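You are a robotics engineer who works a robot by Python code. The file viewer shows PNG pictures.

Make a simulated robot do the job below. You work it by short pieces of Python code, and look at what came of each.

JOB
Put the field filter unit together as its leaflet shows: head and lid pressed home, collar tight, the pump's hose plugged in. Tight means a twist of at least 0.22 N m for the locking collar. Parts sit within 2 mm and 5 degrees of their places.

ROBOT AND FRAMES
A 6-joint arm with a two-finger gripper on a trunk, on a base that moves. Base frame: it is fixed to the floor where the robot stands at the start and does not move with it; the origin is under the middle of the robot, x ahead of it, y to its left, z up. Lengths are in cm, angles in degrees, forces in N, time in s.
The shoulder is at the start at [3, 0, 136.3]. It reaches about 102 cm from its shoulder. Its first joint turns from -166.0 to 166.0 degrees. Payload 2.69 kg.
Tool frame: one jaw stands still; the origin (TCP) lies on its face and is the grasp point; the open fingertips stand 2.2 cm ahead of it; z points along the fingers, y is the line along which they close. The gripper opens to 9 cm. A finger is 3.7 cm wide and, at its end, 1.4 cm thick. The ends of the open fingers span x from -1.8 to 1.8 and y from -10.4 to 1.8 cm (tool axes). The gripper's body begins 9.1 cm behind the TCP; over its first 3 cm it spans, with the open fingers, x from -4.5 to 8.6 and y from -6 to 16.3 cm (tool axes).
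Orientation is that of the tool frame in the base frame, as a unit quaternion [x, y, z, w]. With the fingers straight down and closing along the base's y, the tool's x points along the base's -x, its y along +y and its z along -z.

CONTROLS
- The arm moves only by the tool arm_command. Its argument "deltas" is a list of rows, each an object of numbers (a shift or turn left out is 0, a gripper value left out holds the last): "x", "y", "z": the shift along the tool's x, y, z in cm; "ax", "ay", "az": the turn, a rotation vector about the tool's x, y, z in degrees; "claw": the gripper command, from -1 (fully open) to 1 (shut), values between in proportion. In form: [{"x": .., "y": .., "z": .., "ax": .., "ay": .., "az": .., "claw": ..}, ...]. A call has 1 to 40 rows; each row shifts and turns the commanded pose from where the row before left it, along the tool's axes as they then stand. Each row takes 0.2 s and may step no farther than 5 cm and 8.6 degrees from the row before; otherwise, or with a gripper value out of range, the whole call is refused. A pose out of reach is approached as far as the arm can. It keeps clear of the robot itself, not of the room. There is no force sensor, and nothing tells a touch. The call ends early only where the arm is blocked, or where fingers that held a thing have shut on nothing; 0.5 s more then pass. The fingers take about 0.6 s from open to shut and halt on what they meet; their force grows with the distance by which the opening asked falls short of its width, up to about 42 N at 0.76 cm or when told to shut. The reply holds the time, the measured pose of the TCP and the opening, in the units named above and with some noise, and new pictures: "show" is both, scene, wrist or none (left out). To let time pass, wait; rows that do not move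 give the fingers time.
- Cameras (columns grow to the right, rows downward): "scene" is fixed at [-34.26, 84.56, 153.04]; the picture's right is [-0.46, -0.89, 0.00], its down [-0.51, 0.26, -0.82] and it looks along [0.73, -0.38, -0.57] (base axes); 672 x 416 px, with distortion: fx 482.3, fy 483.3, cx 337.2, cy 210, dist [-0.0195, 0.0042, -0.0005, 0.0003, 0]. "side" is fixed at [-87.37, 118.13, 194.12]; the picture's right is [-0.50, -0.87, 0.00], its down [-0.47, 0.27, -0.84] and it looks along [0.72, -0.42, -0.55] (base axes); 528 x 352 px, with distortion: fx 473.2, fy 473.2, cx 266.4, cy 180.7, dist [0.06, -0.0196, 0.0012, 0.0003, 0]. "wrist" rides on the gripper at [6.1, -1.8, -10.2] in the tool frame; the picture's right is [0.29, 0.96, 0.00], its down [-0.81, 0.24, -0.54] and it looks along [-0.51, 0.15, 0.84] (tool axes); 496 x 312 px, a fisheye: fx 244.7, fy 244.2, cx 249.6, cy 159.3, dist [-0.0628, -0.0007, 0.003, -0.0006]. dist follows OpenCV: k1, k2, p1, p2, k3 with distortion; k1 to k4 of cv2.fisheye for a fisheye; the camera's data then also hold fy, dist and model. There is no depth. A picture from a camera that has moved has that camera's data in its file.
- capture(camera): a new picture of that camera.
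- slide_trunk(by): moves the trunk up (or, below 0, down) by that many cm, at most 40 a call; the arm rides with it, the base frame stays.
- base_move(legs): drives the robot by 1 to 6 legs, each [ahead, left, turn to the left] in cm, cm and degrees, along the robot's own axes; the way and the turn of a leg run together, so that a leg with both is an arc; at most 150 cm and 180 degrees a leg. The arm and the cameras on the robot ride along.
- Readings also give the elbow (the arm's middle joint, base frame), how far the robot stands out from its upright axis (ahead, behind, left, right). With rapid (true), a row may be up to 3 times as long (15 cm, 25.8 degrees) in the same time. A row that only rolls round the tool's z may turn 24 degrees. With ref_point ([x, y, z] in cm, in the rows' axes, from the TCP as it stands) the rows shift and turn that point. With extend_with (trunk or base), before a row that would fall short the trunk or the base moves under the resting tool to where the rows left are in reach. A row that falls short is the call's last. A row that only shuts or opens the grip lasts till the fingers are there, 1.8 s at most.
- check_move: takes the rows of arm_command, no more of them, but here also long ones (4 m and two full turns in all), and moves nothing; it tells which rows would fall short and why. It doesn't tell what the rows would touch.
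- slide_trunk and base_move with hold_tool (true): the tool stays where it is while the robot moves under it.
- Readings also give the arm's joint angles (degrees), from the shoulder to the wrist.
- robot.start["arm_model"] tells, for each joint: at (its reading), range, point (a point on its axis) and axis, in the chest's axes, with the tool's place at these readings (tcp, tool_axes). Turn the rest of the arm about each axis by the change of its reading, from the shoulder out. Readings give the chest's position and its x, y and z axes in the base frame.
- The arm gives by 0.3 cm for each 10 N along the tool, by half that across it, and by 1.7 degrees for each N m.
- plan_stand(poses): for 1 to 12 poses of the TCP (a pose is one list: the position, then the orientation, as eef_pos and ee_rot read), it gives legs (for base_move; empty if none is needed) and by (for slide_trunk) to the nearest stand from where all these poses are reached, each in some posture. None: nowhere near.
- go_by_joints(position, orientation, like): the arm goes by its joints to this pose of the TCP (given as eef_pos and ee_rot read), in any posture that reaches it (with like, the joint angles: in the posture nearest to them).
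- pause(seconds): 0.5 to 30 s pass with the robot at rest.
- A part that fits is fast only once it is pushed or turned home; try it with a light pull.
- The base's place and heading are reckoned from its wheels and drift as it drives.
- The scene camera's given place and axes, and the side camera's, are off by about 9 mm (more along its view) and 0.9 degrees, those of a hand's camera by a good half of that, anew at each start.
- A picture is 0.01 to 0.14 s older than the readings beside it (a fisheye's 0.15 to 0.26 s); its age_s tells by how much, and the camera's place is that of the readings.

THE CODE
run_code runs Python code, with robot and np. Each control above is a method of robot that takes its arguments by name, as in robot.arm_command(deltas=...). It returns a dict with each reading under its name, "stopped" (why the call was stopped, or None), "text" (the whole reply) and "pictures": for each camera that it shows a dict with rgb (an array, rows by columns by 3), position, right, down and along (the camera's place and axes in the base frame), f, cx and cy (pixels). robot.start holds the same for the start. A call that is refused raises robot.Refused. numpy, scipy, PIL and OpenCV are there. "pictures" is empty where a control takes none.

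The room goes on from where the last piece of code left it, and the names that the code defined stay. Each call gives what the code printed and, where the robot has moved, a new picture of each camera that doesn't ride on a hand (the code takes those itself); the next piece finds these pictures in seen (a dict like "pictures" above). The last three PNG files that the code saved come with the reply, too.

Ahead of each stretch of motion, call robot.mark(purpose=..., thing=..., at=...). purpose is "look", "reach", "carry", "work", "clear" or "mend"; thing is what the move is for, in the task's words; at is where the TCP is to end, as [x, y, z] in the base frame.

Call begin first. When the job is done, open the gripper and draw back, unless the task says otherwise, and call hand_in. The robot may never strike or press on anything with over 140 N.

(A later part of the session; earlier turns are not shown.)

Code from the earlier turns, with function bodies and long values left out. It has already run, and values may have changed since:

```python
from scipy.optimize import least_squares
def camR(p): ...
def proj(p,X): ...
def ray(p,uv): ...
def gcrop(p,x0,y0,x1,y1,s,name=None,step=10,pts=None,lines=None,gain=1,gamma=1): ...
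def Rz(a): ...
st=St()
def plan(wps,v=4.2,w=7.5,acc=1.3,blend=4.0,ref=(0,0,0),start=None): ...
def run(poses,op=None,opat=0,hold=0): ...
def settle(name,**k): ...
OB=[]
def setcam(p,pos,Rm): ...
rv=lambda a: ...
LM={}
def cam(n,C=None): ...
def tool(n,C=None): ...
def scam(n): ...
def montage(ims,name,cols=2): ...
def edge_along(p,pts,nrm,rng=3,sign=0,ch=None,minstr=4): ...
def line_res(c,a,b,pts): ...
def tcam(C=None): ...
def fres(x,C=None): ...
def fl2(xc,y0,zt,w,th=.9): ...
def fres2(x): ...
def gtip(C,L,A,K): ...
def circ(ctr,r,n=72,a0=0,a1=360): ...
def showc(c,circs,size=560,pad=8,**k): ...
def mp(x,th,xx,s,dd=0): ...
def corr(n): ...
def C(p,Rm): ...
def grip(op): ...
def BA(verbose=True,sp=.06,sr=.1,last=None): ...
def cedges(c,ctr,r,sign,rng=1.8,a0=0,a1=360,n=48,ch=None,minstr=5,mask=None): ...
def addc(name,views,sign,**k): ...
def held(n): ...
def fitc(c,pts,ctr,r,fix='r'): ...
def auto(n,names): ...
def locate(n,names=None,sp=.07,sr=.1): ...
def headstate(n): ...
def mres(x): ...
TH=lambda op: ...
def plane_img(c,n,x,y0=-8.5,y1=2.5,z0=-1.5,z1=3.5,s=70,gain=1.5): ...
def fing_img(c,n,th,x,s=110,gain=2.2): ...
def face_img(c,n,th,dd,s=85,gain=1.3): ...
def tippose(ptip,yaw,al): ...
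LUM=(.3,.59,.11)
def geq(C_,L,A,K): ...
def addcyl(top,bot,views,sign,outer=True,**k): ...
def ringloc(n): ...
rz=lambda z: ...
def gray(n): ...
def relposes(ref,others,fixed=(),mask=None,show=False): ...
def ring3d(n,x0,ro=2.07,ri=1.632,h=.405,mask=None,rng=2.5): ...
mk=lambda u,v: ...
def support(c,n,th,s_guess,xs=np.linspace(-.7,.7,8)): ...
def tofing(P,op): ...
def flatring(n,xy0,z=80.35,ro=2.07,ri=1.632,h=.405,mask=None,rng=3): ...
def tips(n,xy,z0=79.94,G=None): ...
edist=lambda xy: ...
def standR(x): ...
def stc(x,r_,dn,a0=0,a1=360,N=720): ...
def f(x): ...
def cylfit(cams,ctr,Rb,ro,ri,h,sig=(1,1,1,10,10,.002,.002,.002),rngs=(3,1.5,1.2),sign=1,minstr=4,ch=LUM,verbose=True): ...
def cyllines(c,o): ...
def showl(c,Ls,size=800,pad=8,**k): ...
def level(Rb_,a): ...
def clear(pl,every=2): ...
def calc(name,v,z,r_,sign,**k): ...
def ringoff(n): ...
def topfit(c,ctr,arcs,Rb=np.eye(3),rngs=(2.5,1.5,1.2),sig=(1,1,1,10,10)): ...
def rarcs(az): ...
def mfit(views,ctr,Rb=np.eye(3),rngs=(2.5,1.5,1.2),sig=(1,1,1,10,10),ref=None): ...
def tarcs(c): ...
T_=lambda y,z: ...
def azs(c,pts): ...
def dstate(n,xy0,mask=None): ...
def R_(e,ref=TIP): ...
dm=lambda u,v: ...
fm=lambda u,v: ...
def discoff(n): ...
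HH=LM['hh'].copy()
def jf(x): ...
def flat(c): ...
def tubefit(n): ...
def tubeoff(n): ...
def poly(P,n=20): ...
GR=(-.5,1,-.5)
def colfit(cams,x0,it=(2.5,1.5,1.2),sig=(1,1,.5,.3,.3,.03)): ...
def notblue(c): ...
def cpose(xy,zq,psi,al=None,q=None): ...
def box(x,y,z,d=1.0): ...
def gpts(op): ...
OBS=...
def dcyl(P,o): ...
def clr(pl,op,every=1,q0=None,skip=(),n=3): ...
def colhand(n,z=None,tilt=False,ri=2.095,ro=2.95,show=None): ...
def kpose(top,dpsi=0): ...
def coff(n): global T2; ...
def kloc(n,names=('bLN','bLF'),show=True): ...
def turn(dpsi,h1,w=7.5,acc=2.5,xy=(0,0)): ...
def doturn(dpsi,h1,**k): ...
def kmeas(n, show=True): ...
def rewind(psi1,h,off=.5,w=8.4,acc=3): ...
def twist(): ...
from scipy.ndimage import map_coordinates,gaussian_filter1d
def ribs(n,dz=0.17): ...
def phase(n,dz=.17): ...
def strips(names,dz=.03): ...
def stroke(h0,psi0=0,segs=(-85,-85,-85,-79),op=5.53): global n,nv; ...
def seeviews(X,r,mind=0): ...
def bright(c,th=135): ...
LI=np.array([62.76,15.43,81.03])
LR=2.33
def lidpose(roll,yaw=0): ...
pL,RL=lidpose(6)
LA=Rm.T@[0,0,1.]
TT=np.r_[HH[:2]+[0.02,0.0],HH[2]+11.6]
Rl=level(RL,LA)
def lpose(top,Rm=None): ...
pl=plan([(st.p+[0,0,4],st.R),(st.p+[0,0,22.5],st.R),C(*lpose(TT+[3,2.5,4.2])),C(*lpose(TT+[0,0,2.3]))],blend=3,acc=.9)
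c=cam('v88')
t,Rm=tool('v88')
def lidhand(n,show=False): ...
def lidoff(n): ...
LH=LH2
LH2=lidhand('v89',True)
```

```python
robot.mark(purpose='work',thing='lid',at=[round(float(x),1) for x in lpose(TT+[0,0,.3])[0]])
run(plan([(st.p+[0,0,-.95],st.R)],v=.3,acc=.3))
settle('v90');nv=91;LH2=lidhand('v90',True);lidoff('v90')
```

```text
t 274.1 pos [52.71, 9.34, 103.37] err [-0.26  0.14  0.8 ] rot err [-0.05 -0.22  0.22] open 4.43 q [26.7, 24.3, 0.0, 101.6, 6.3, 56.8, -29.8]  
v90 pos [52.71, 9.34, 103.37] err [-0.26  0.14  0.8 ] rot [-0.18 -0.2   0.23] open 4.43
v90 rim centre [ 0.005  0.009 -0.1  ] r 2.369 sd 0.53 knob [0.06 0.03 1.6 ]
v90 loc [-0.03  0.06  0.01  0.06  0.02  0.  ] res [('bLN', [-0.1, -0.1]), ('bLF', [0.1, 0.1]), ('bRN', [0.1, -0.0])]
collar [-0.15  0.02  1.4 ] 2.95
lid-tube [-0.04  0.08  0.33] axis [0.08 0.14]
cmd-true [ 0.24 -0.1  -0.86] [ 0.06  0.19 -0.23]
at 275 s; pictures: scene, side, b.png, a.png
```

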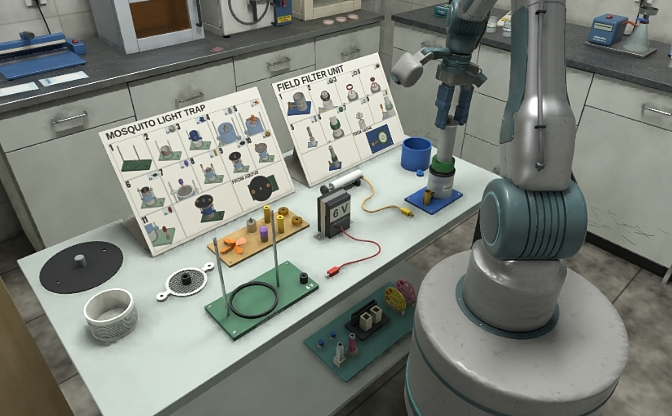

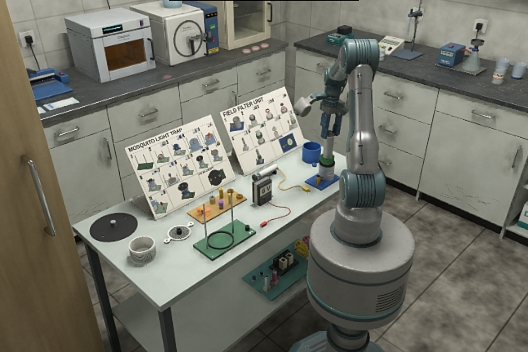

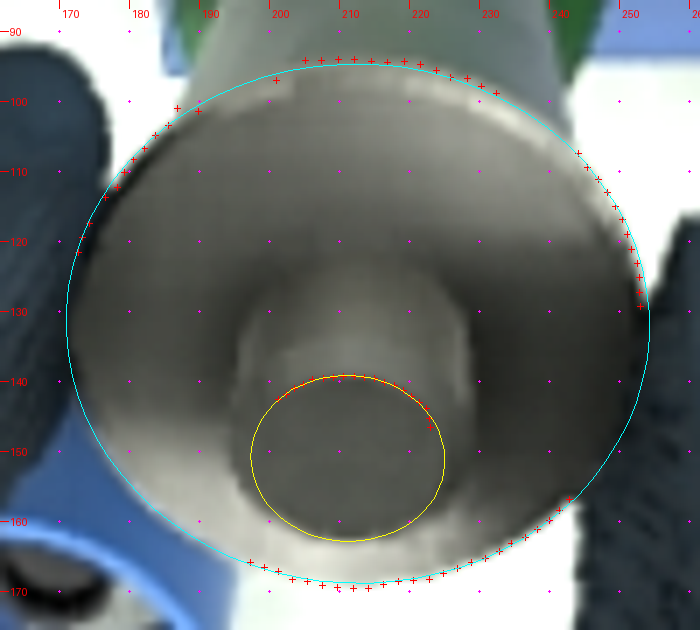

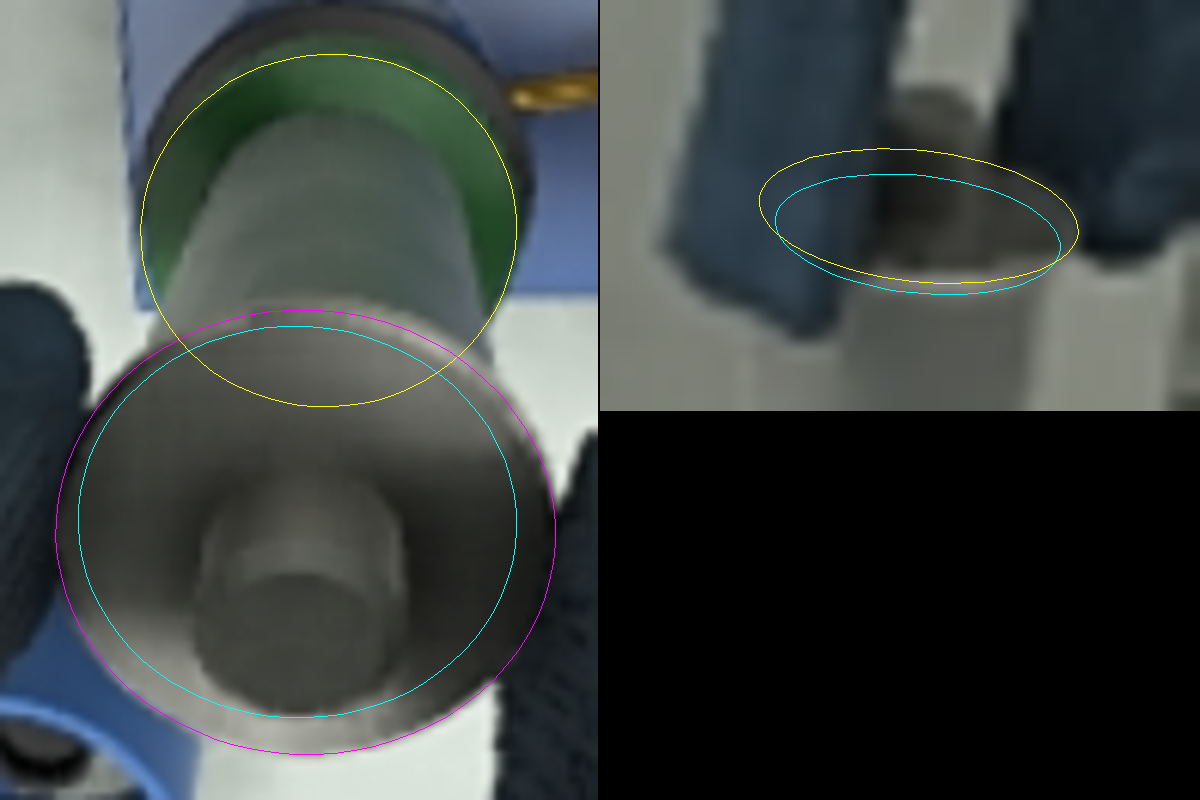

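```python
run([(st.p+[0,0,-.28],st.R)])
settle('v91');lidhand('v91');lidoff('v91')
up=-st.dp[2]+.08
run(plan([(st.p+[-.05,0.03,up],st.R)],v=.5,acc=.3))
settle('v92');nv=93;lidhand('v92',True);lidoff('v92')
```

```text
t 275.0 pos [52.71, 9.34, 103.37] err [-0.26  0.14  1.08] rot err [-0.05 -0.33  0.21] open 4.43 q [26.7, 24.4, 0.0, 101.4, 6.3, 56.8, -29.8]  
v91 pos [52.72, 9.34, 103.37] err [-0.25  0.14  1.08] rot [-0.23 -0.25  0.21] open 4.43
v91 rim centre [ 0.009  0.008 -0.1  ] r 2.367 sd 0.52 knob [0.06 0.03 1.6 ]
v91 loc [-0.04  0.05 -0.    0.04  0.03  0.01] res [('bLN', [0.0, -0.0]), ('bLF', [0.1, -0.0]), ('bRN', [0.1, 0.0])]
collar [-0.13  0.02  1.4 ] 2.95
lid-tube [-0.05  0.07  0.32] axis [0.01 0.18]
cmd-true [ 0.24 -0.09 -1.12] [ 0.1   0.26 -0.16]
t 276.6 pos [52.71, 9.33, 103.38] err [-0.21  0.1  -0.12] rot err [ 0.29 -0.22  0.22] open 4.43 q [26.8, 24.0, 0.0, 101.8, 6.5, 56.9, -30.1]  
v92 pos [52.71, 9.33, 103.38] err [-0.21  0.1  -0.12] rot [ 0.16 -0.19  0.15] open 4.43
v92 rim centre [ 0.007  0.001 -0.1  ] r 2.368 sd 0.53 knob [0.06 0.03 1.6 ]
v92 loc [ 0.01  0.02  0.01  0.01  0.   -0.  ] res [('bLN', [0.2, -0.0]), ('bLF', [-0.1, -0.0]), ('bRN', [-0.0, 0.1])]
collar [-0.16  0.03  1.4 ] 2.94
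lid-tube [-0.05  0.09  0.27] axis [ 0.07 -0.16]
cmd-true [ 0.19 -0.08  0.11] [-0.24  0.2  -0.19]
at 277 s; pictures: scene, side, b.png, a.png
```

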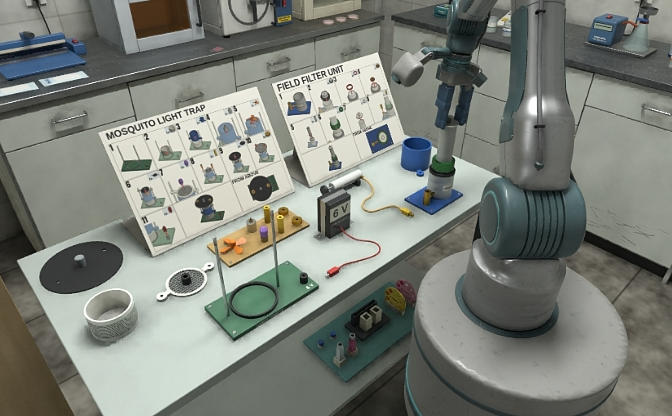

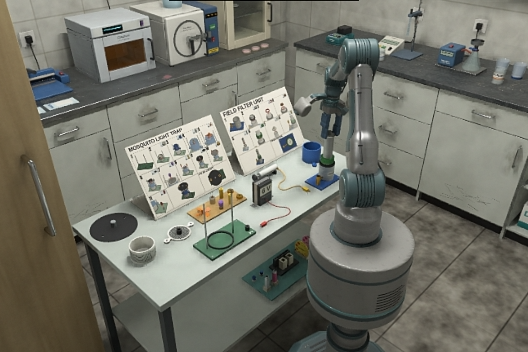

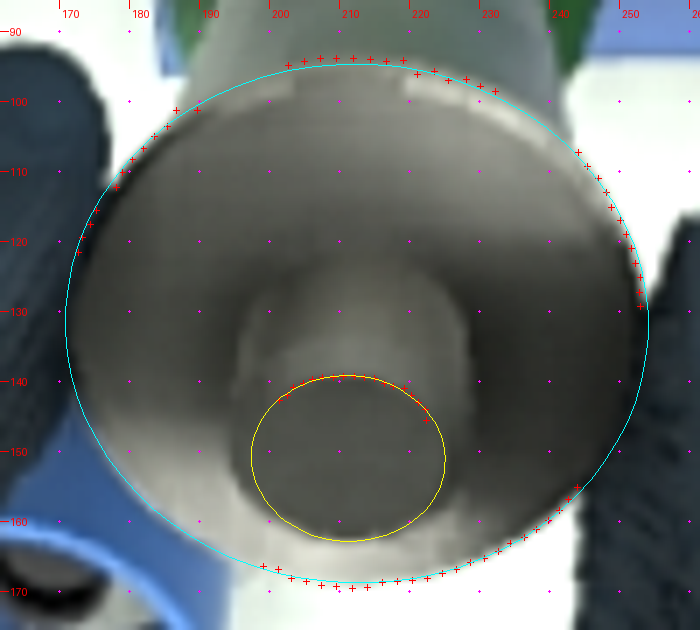

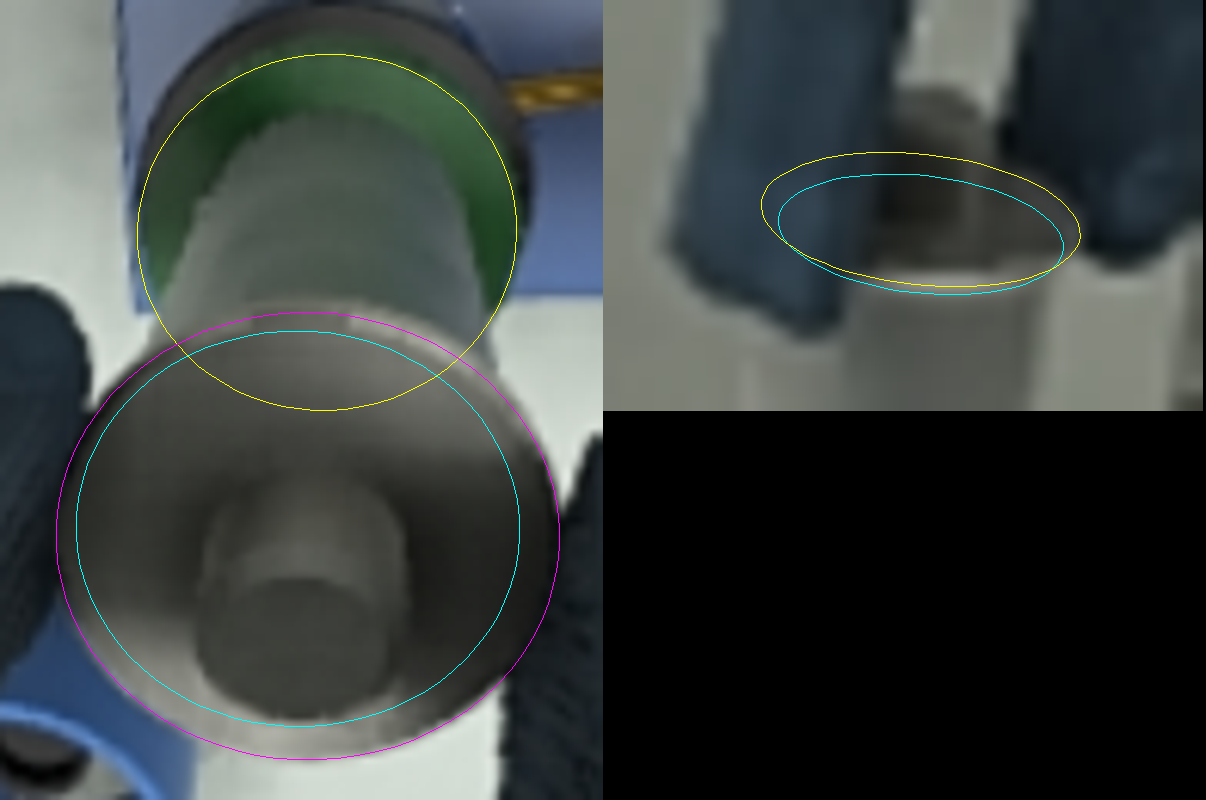

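```python
run([(st.p+[0,0,.13],st.R)])
settle('v93');nv=94;lidhand('v93');lidoff('v93')
for n in ['v90','v91','v92','v93']:
    print(n,[(o[0],np.round(o[2],2).tolist()) for o in OB if o[1]==n])
```

```text
t 277.7 pos [52.76, 9.3, 103.72] err [-0.16  0.07  0.09] rot err [ 0.18 -0.33  0.21] open 4.43 q [26.8, 23.7, 0.0, 101.6, 6.5, 57.2, -30.1]  
v93 pos [52.78, 9.3, 103.68] err [-0.14  0.07  0.05] rot [ 0.11 -0.2   0.26] open 4.43
v93 rim centre [ 0.009 -0.001 -0.1  ] r 2.366 sd 0.50 knob [0.06 0.03 1.6 ]
v93 loc [-0.01 -0.04  0.02 -0.03  0.01 -0.01] res [('bLN', [0.0, -0.0]), ('bLF', [0.0, 0.1]), ('bRN', [-0.1, -0.1])]
collar [-0.15  0.03  1.4 ] 2.95
lid-tube [-0.02  0.03  0.62] axis [ 0.01 -0.03]
cmd-true [ 0.17 -0.03 -0.1 ] [-0.11  0.26 -0.23]
v90 [('bLN', [278.71, 37.48]), ('bLF', [275.59, 89.42]), ('bRN', [187.9, 38.4])]
v91 [('bLN', [278.89, 37.26]), ('bLF', [275.92, 89.39]), ('bRN', [188.09, 38.26])]
v92 [('bLN', [277.68, 37.1]), ('bLF', [275.06, 89.28]), ('bRN', [187.06, 38.19])]
v93 [('bLN', [278.15, 36.9]), ('bLF', [275.24, 88.47]), ('bRN', [188.29, 37.94])]
at 278 s; pictures: scene, side, a.png
```

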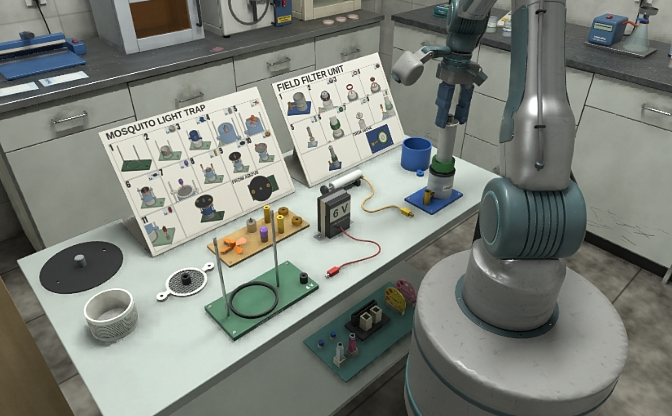

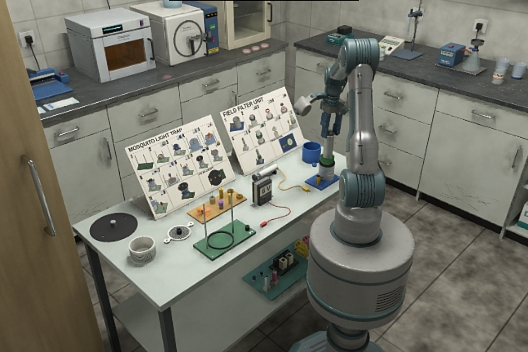

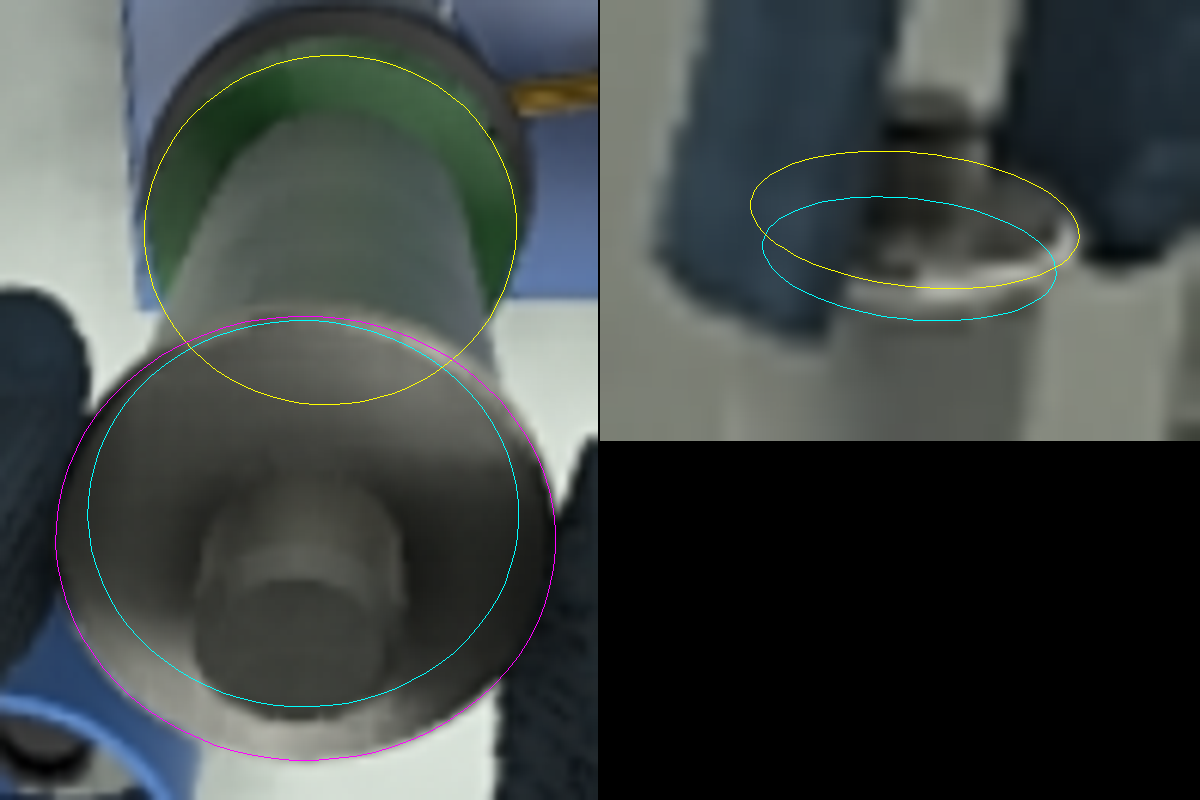

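```python
a=scam('v92');b=scam('v93')
d=dict(a);d['rgb']=np.clip(128+3*(b['rgb'].astype(float)-a['rgb']),0,255).astype(np.uint8)
montage([gcrop(x,418,105,468,205,9,step=0) for x in (a,b,d)],'a.png',3)
```

```text
at 278 s; pictures: a.png
```

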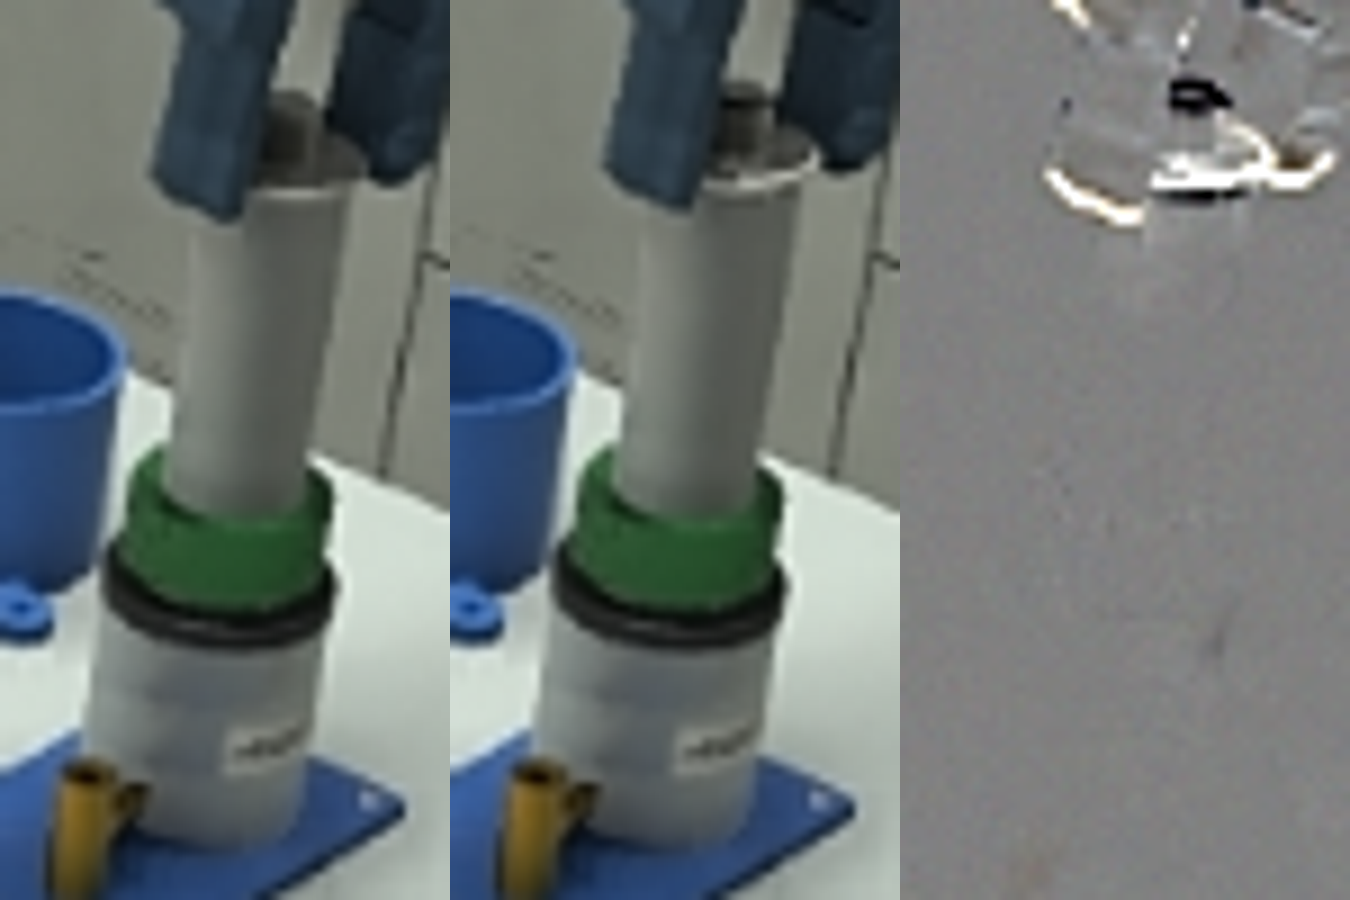

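```python
robot.mark(purpose='mend',thing='lid',at=[round(float(x),1) for x in lpose(TT+[0,0,1.9])[0]])
st.dp=np.array([.17,-.04,-.1]);st.dR=rv([-.08,.26,-.2]);TT2=TT+[-.03,.05,0]
run(plan([C(*lpose(TT2+[0,0,2.0]))],v=1,acc=.6))
robot.mark(purpose='work',thing='lid',at=[round(float(x),1) for x in lpose(TT+[0,0,.3])[0]])
run(plan([C(*lpose(TT2+[0,0,.55]))],v=.6,acc=.3))
settle('v94');lidhand('v94');x=lidoff('v94')
assert abs(x[0])<.2 and abs(x[1])<.2 and x[2]<.95
run(plan([(st.p+[0,0,-1.15],st.R)],v=.3,acc=.3))
settle('v95');lidhand('v95');x=lidoff('v95');nv=96
```

```text
t 279.1 pos [52.87, 8.99, 105.03] err [-0.04 -0.25  0.03] rot err [ 0.17 -0.22  0.31] open 4.43 q [26.8, 22.9, 0.0, 100.4, 6.3, 59.2, -29.8]  
t 280.4 pos [52.83, 9.34, 103.41] err [-0.08  0.1  -0.14] rot err [ 0.17 -0.21  0.2 ] open 4.43 q [26.7, 23.9, 0.0, 101.7, 6.4, 57.1, -29.9]  
v94 pos [52.82, 9.34, 103.45] err [-0.09  0.1  -0.1 ] rot [ 0.1  -0.05  0.19] open 4.43
v94 rim centre [ 0.004  0.001 -0.1  ] r 2.366 sd 0.52 knob [0.06 0.02 1.6 ]
v94 loc [ 0.01 -0.03  0.04 -0.03 -0.01  0.  ] res [('bLN', [0.1, 0.0]), ('bLF', [0.1, 0.1]), ('bRN', [-0.2, -0.1])]
collar [-0.14  0.04  1.4 ] 2.94
lid-tube [0.03 0.08 0.43] axis [ 0.12 -0.03]
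cmd-true [ 0.11 -0.06  0.02] [-0.11  0.14 -0.2 ]
t 282.1 pos [52.69, 9.3, 103.36] err [-0.22  0.06  0.96] rot err [-0.17 -0.32  0.19] open 4.43 q [26.7, 24.2, 0.0, 101.7, 6.2, 56.6, -29.8]  
v95 pos [52.69, 9.3, 103.36] err [-0.22  0.06  0.96] rot [-0.19 -0.31  0.07] open 4.43
v95 rim centre [ 0.004  0.008 -0.1  ] r 2.369 sd 0.52 knob [0.06 0.03 1.6 ]
v95 loc [0.   0.03 0.02 0.02 0.   0.03] res [('bLN', [0.2, -0.1]), ('bLF', [-0.0, -0.1]), ('bRN', [-0.1, 0.2])]
collar [-0.16  0.04  1.4 ] 2.94
lid-tube [-0.05  0.08  0.27] axis [-0.06  0.24]
cmd-true [ 0.2  -0.07 -0.96] [ 0.16  0.31 -0.16]
at 283 s; pictures: scene, side, a.png
```

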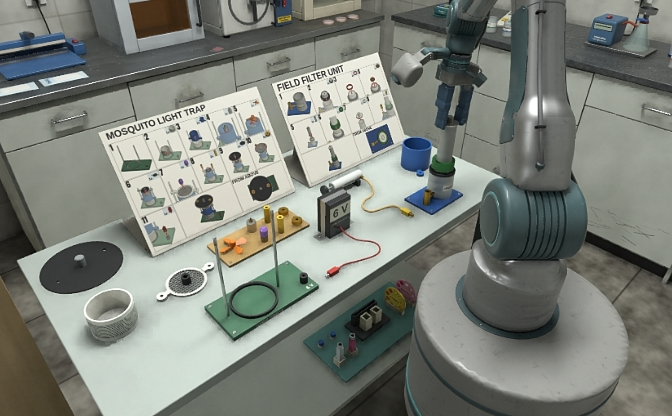

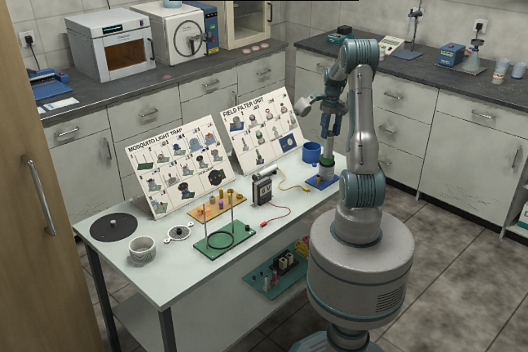

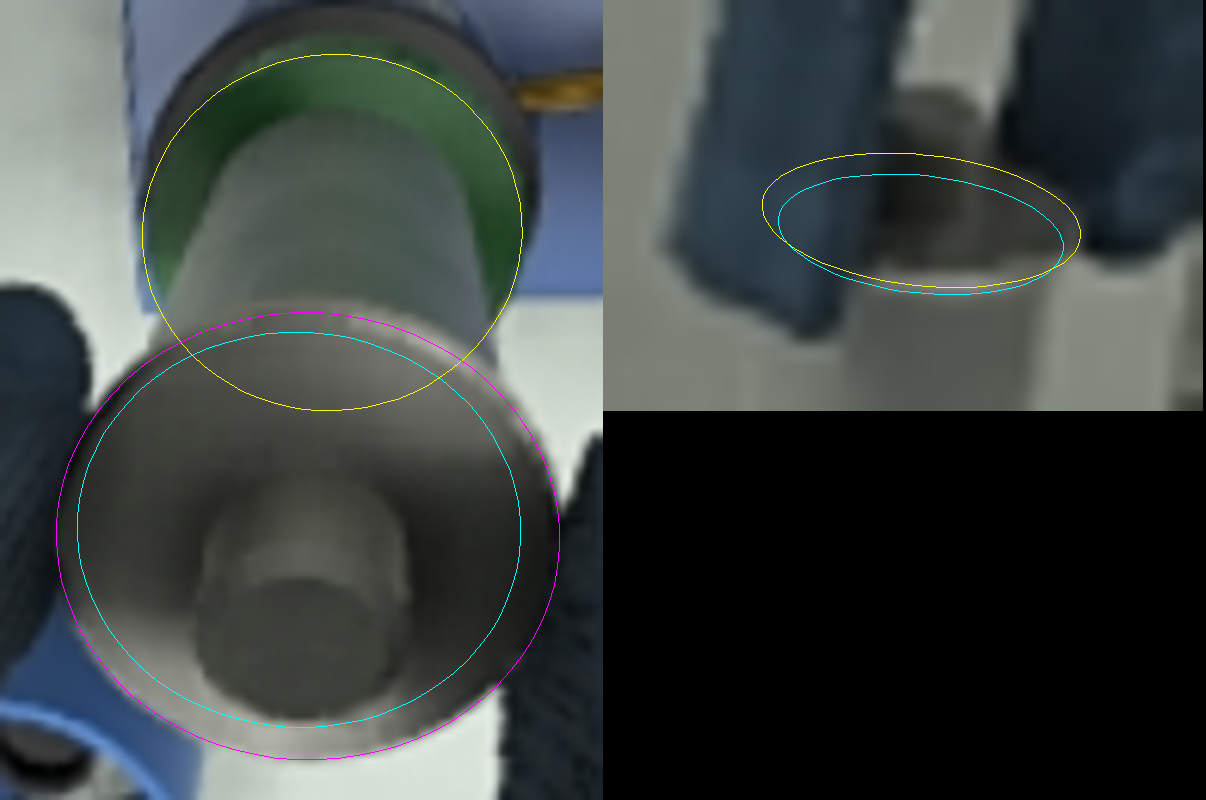

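```python
def sdiff(n0,n1,box=(418,105,468,150),s=9):
    a=scam(n0);b=scam(n1);d=dict(a);d['rgb']=np.clip(128+3*(b['rgb'].astype(float)-a['rgb']),0,255).astype(np.uint8)
    return [gcrop(x,*box,s,step=0) for x in (a,b,d)]
print(st.p)
run(plan([(np.r_[st.p[:2]+[-.05,.02],103.37+.12],st.R)],v=.5,acc=.25))
settle('v96');nv=97;lidhand('v96');lidoff('v96')
montage(sdiff('v95','v96')+sdiff('v91','v92')+sdiff('v94','v95'),'a.png',3)
```

```text
[ 52.915    9.2379 102.4047]
t 283.6 pos [52.69, 9.29, 103.37] err [-0.17  0.03 -0.12] rot err [ 0.17 -0.33  0.31] open 4.43 q [26.8, 24.0, 0.0, 101.8, 6.5, 57.0, -30.1]  
v96 pos [52.69, 9.29, 103.37] err [-0.17  0.03 -0.12] rot [ 0.23 -0.17  0.25] open 4.43
v96 rim centre [ 0.006  0.001 -0.1  ] r 2.367 sd 0.53 knob [0.06 0.03 1.6 ]
v96 loc [-0.    0.04  0.02  0.03  0.01 -0.02] res [('bLN', [0.3, -0.0]), ('bLF', [-0.2, 0.0]), ('bRN', [-0.0, 0.1])]
collar [-0.16  0.03  1.4 ] 2.95
lid-tube [-0.05  0.09  0.28] axis [ 0.02 -0.16]
cmd-true [ 0.15 -0.04  0.1 ] [-0.24  0.24 -0.26]
at 284 s; pictures: scene, side, a.png
```

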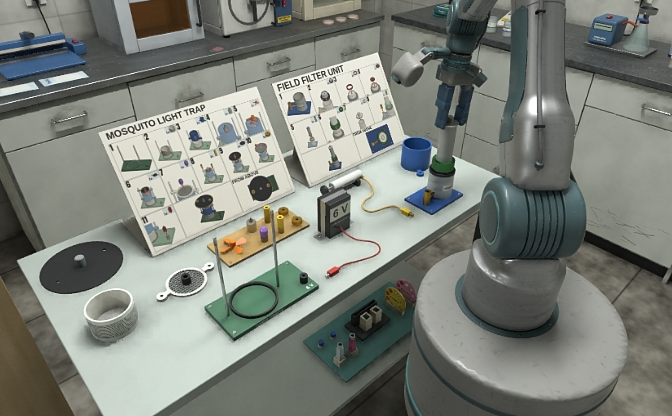

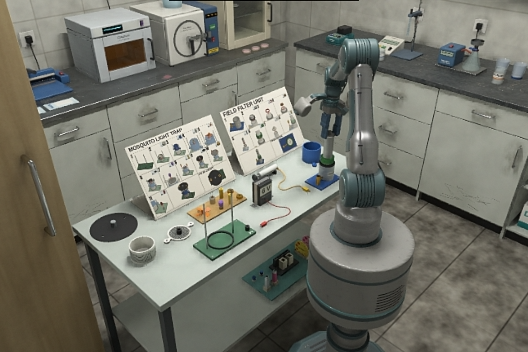

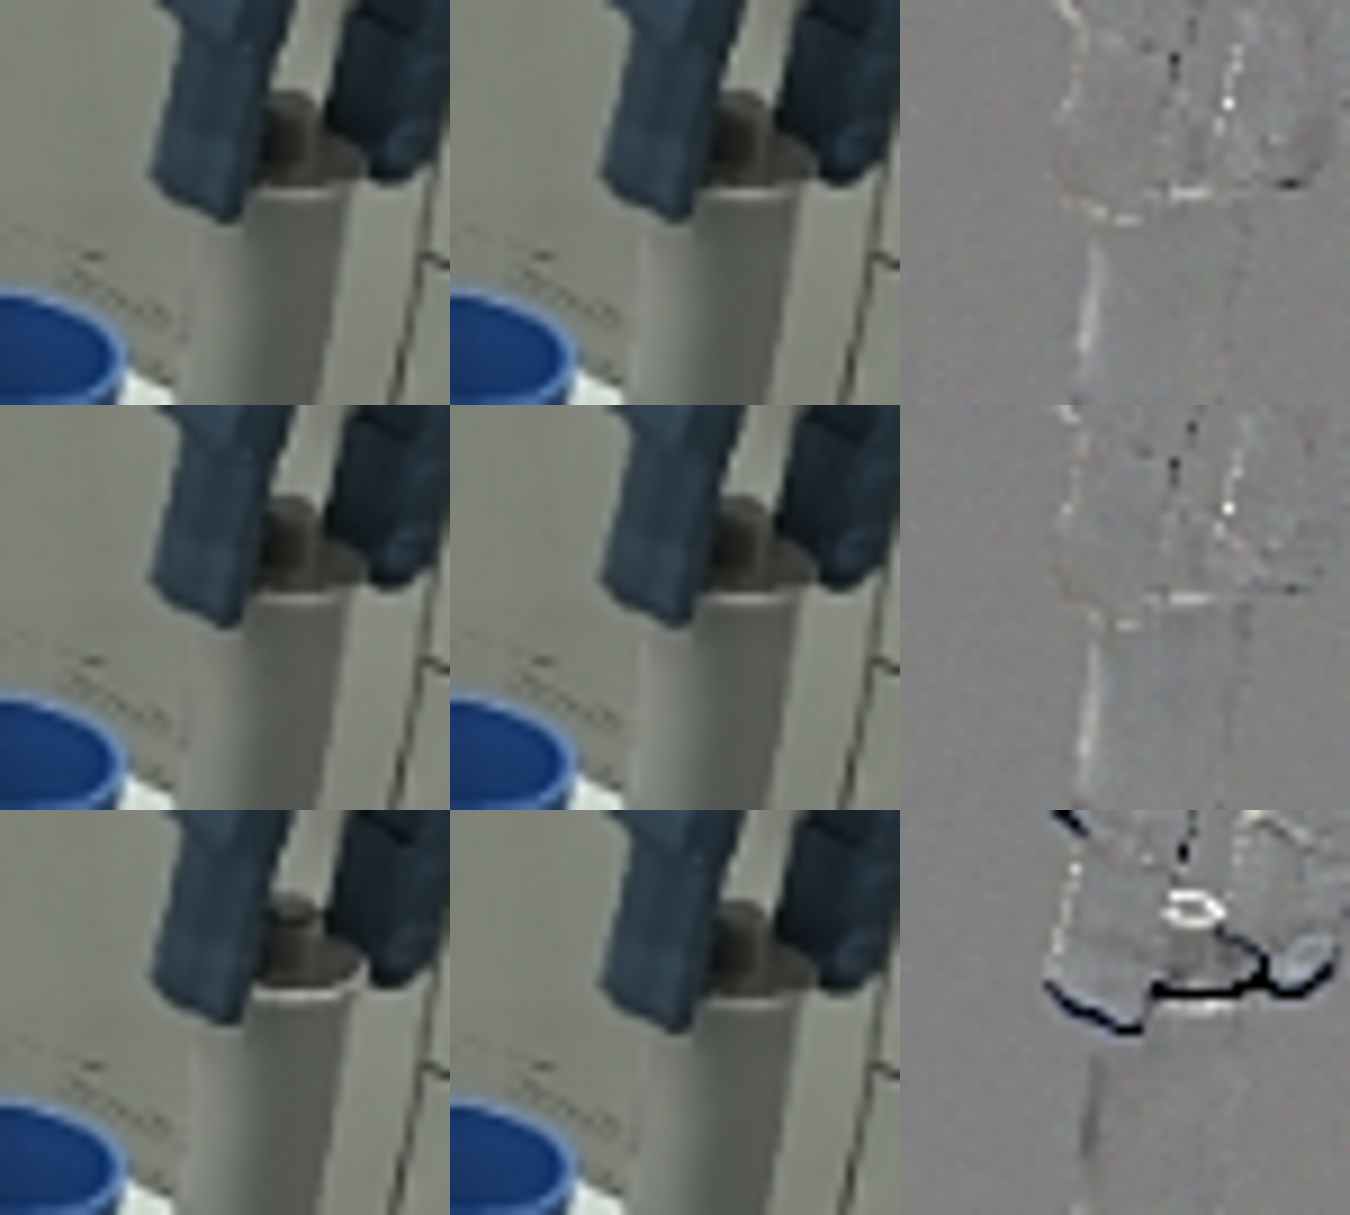

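```python
robot.mark(purpose='clear',thing='lid',at=[52.8,9.9,108.0])
run([(st.p+[0,0,-.3],st.R)])
grip(5.6)
settle('v97');nv=98
PLc=np.array([49.5,19.9,80.8])
L=[o for o in seeviews(PLc,2.6) if o[4][0]>o[4][2]+35];print(L)
sel=[o[0] for o in L if o[0] in('v2','v10','v12','v16','v17','v18','v20','v22','v24','v25','v26','v27','v28','v31','v33','v46','v58','v60','v73','v78','v83','v88')]
montage([showc(c,[(PLc,2.9)],size=330,pad=4,step=0) for c in [cam(n) for n in sel]+[scam('v55')]],'a.png',4);print(sel)
montage(sdiff('v96','v97'),'b.png',3)
```

```text
t 284.6 pos [52.69, 9.29, 103.37] err [-0.17  0.03  0.18] rot err [ 0.06 -0.33  0.31] open 4.43 q [26.8, 24.0, 0.0, 101.9, 6.5, 56.8, -30.1]  
t 285.4 pos [52.7, 9.35, 103.37] err [-0.16  0.09  0.18] rot err [ 0.17 -0.33  0.31] open 5.57 q [26.8, 24.1, 0.0, 101.7, 6.6, 56.9, -30.1]  
v97 pos [52.7, 9.35, 103.37] err [-0.16  0.09  0.18] rot [ 0.23 -0.13  0.19] open 5.57
[('v2', 37.2, -75, 65, [99, 86, 29]), ('v3', 39.1, 121, 74, [231, 213, 121]), ('v9', 35.6, 163, 79, [207, 183, 93]), ('v10', 25.6, -101, 68, [147, 129, 50]), ('v11', 23.3, -101, 65, [100, 84, 20]), ('v12', 23.3, -101, 66, [98, 82, 20]), ('v13', 23.3, -101, 66, [99, 83, 21]), ('v14', 23.3, -101, 66, [99, 83, 21]), ('v15', 29.0, -115, 76, [189, 168, 87]), ('v24', 21.5, 143, 34, [235, 217, 94]), ('v25', 22.0, 94, 55, [207, 177, 58]), ('v26', 18.3, 96, 47, [208, 179, 59]), ('v27', 20.6, 96, 52, [216, 185, 61]), ('v33', 26.8, -104, 67, [146, 126, 46]), ('v34', 25.2, -104, 65, [122, 103, 31]), ('v58', 38.3, -94, 73, [202, 189, 104]), ('v59', 35.9, -92, 72, [190, 175, 92]), ('v60', 35.0, -91, 72, [219, 205, 117]), ('v71', 28.8, -65, 54, [134, 116, 38]), ('v77', 28.5, -63, 55, [94, 79, 19]), ('v88', 37.9, -102, 68, [115, 98, 34]), ('v89', 36.6, -102, 67, [76, 66, 21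]), ('v90', 36.2, -103, 67, [114, 97, 35]), ('v91', 36.2, -103, 67, [102, 86, 27]), ('v92', 36.2, -103, 67, [109, 94, 35]), ('v93', 36.5, -103, 67, [104, 89, 33]), ('v94', 36.3, -102, 67, [102, 87, 32]), ('v95', 36.1, -103, 67, [88, 74, 20]), ('v96', 36.2, -103, 67, [109, 94, 34]), ('v97', 36.2, -103, 67, [136, 118, 48])]
['v2', 'v10', 'v12', 'v24', 'v25', 'v26', 'v27', 'v33', 'v58', 'v60', 'v88']
at 286 s; pictures: scene, side, a.png, b.png
```

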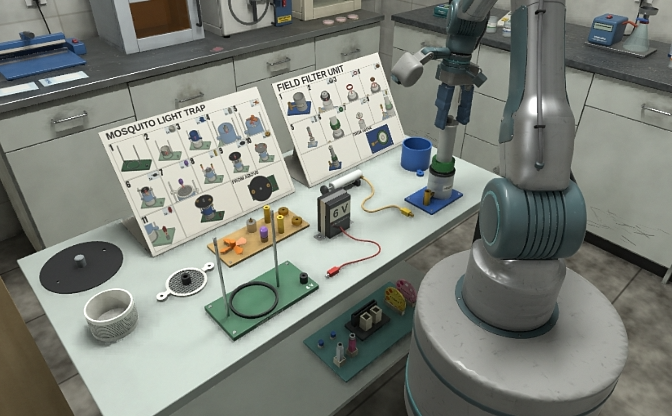

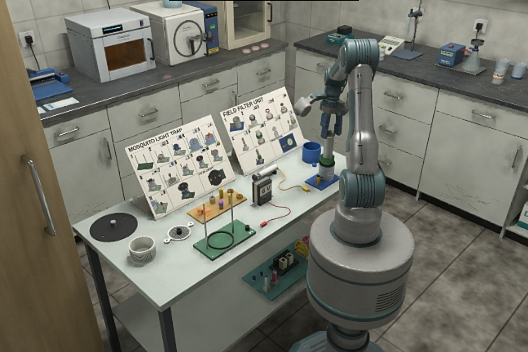

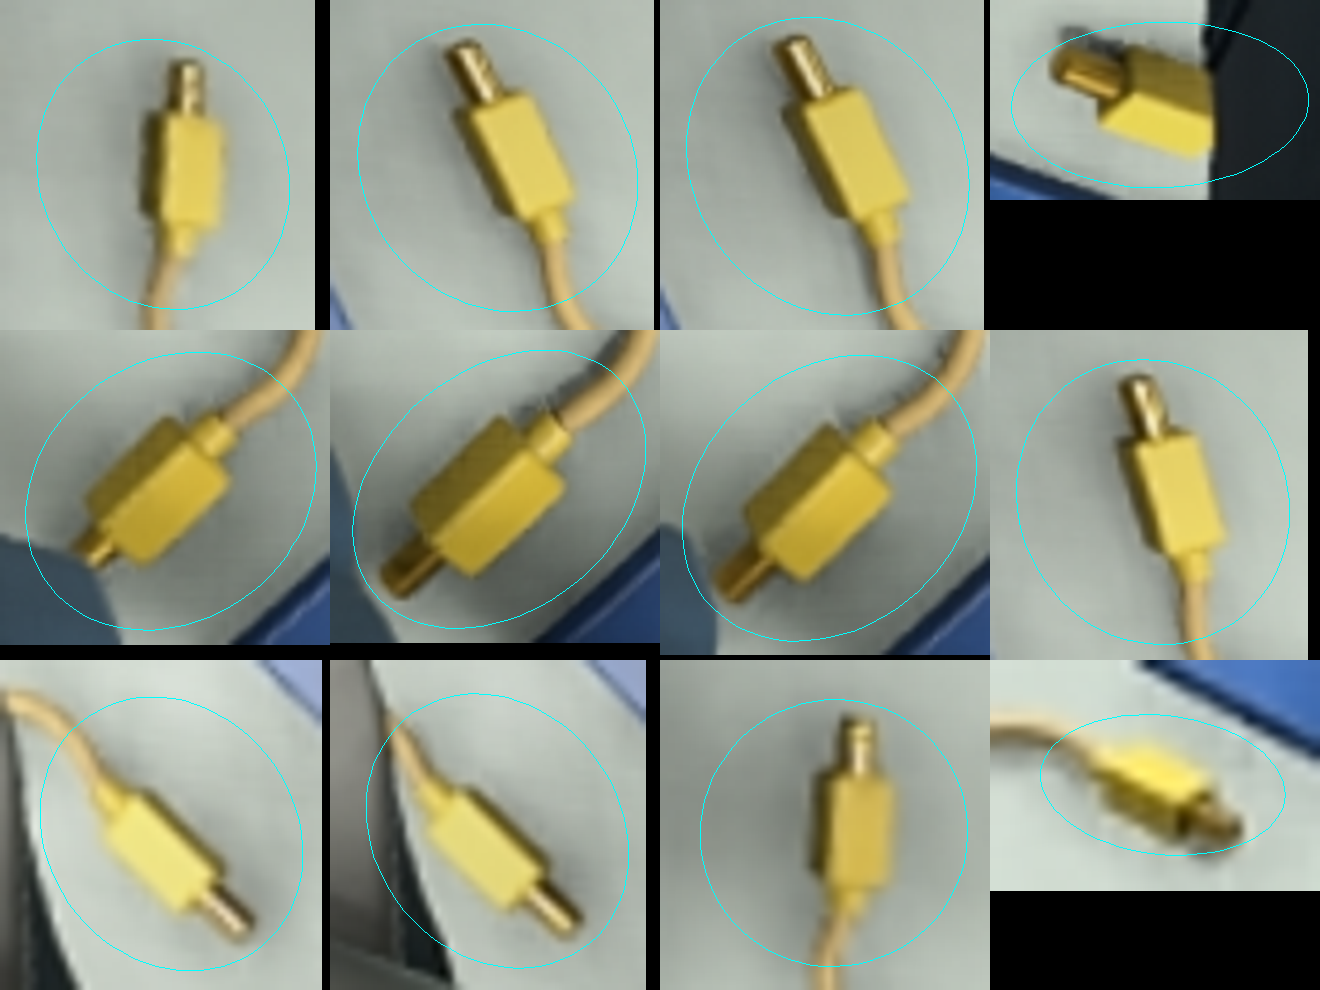

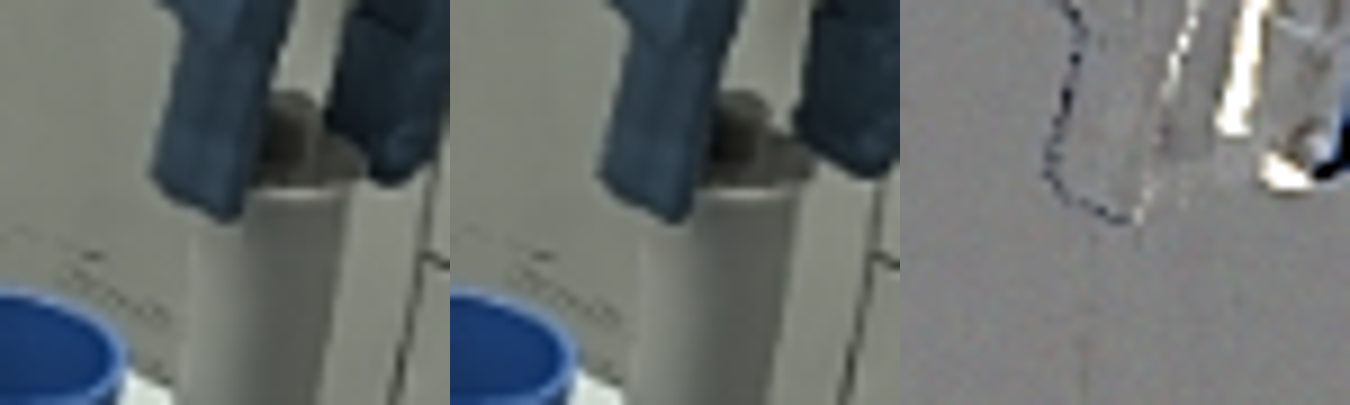

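```python
# plug frame: origin at the body's front face, x toward the pin, z up as it lies
def plugedges(cp,d):
    w,h,Lb,rp,Lp=d;E=[]
    faces={'+x':cp[0]>0,'-x':cp[0]<-Lb,'+y':cp[1]>w/2,'-y':cp[1]<-w/2,'+z':cp[2]>h/2,'-z':cp[2]<-h/2}
    S={'+':1,'-':-1}
    for a in '+-':
        for b in '+-':
            X=0 if a=='+' else -Lb
            for f1,f2,A,B in (((a+'y'),(b+'z'),(0,S[a]*w/2,S[b]*h/2),(-Lb,S[a]*w/2,S[b]*h/2)),((a+'x'),(b+'z'),(X,-w/2,S[b]*h/2),(X,w/2,S[b]*h/2)),((a+'x'),(b+'y'),(X,S[b]*w/2,-h/2),(X,S[b]*w/2,h/2))):
                k=int(faces[f1])+int(faces[f2])
                E.append((f1+f2,np.array(A,float),np.array(B,float),k))
    n_=np.array([0,-cp[2],cp[1]]);n_/=np.linalg.norm(n_)
    for s_ in (1,-1):E.append(('pin%d'%s_,np.array([.25,0,0])+s_*rp*n_,np.array([Lp-.1,0,0])+s_*rp*n_,1))
    return E
YL=(.6,.4,-1)
def pluglines(c,P,Rp,d):
    cp=Rp.T@(c['position']-P);Ls=[proj(c,P+np.linspace(A,B,6)@Rp.T) for _,A,B,k in plugedges(cp,d) if k]
    Ls.append(proj(c,P+circ([0,0,d[4]],d[3]-.07)[:,[2,0,1]]@Rp.T));return Ls
def plugfit(cams,P,Rp,d,sig=(1,1,1,10,10,10,.3,.3,.5,.2,.001),rngs=(3,2,1.5),skip=(),mask=None):
    x=np.zeros(11);un=lambda x:(P+x[:3],Rp@rv(x[3:6]),np.array(d)+x[6:])
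    for rng in rngs:
        P_,R2,d_=un(x);O=[]
        for c in cams:
            cp=R2.T@(c['position']-P_)
            for j,(nm,A,B,k) in enumerate(plugedges(cp,d_)):
                if not k or nm in skip:continue
                ab=proj(c,P_+np.array([A,B])@R2.T);Ln=np.linalg.norm(ab[1]-ab[0])
                if Ln<4:continue
                ts=np.linspace(.15,.85,max(3,int(Ln/1.5)));q=proj(c,P_+(A+ts[:,None]*(B-A))@R2.T);T=(ab[1]-ab[0])/Ln;N=np.array([T[1],-T[0]])
                ctr=proj(c,P_+R2@([d_[4]/2,0,0] if nm[0]=='p' else [-d_[2]/2,0,0]))[0];N*=np.sign(N@(q.mean(0)-ctr));N=np.tile(N,(len(q),1))
                if k==1: e,ok=edge_along(c,q,N,rng,-1,YL,6)
                else:
                    g=c['f32']@np.array(LUM);sg=np.sign((map_coordinates(g,(q+2*N).T[::-1],order=1)-map_coordinates(g,(q-2*N).T[::-1],order=1)).mean());e,ok=edge_along(c,q,N,rng,sg,LUM,4)
                if mask:ok&=np.array([bool(mask(*z)) for z in e])
                if ok.sum():O.append((c,j,e[ok]))
        def f(x):
            P_,R2,d_=un(x);res=[x/np.array(sig)]
            for c,j,e in O:
                _,A,B,_=plugedges(R2.T@(c['position']-P_),d_)[j];A=P_+R2@A-c['position'];B=P_+R2@B-c['position'];n_=np.cross(A,B);n_/=np.linalg.norm(n_);res.append(RAY[id(e)]@n_*245/.4)
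            return np.concatenate(res)
        RAY={id(e):ray(c,e) for c,j,e in O}
        s=least_squares(f,x,loss='cauchy');x=s.x
    o=un(x);print('P',np.round(o[0],2),'rot',np.round(x[3:6],1),'dims',np.round(o[2],2),'rms %.2f'%(np.median(abs(s.fun))*.6),len(s.fun),'sd',np.round(np.sqrt(np.diag(np.linalg.inv(s.jac.T@s.jac)))[:6],2));return o
def showp(c,o,size=450,**k):
    Ls=pluglines(c,*o);return showl(c,Ls,size=size,step=0,**k)
cs=[cam(n) for n in ['v10','v12','v25','v26','v27','v34','v58','v88']]
o=plugfit(cs,np.array([48.35,19.95,80.72]),Rz(196),[1.35,1.35,2.4,.37,1.35]);PL=o
print(np.degrees(np.arctan2(o[1][1,0],o[1][0,0])))
montage([showp(c,o) for c in cs[1:6]+[cam('v24')]],'a.png',3)
```

```text
P [48.19 19.88 80.7 ] rot [0.5 0.4 0.6] dims [1.33 1.17 2.83 0.36 1.35] rms 0.33 655 sd [0.01 0.01 0.01 0.46 0.28 0.2 ]
-163.38685080353594
at 286 s; pictures: a.png
```

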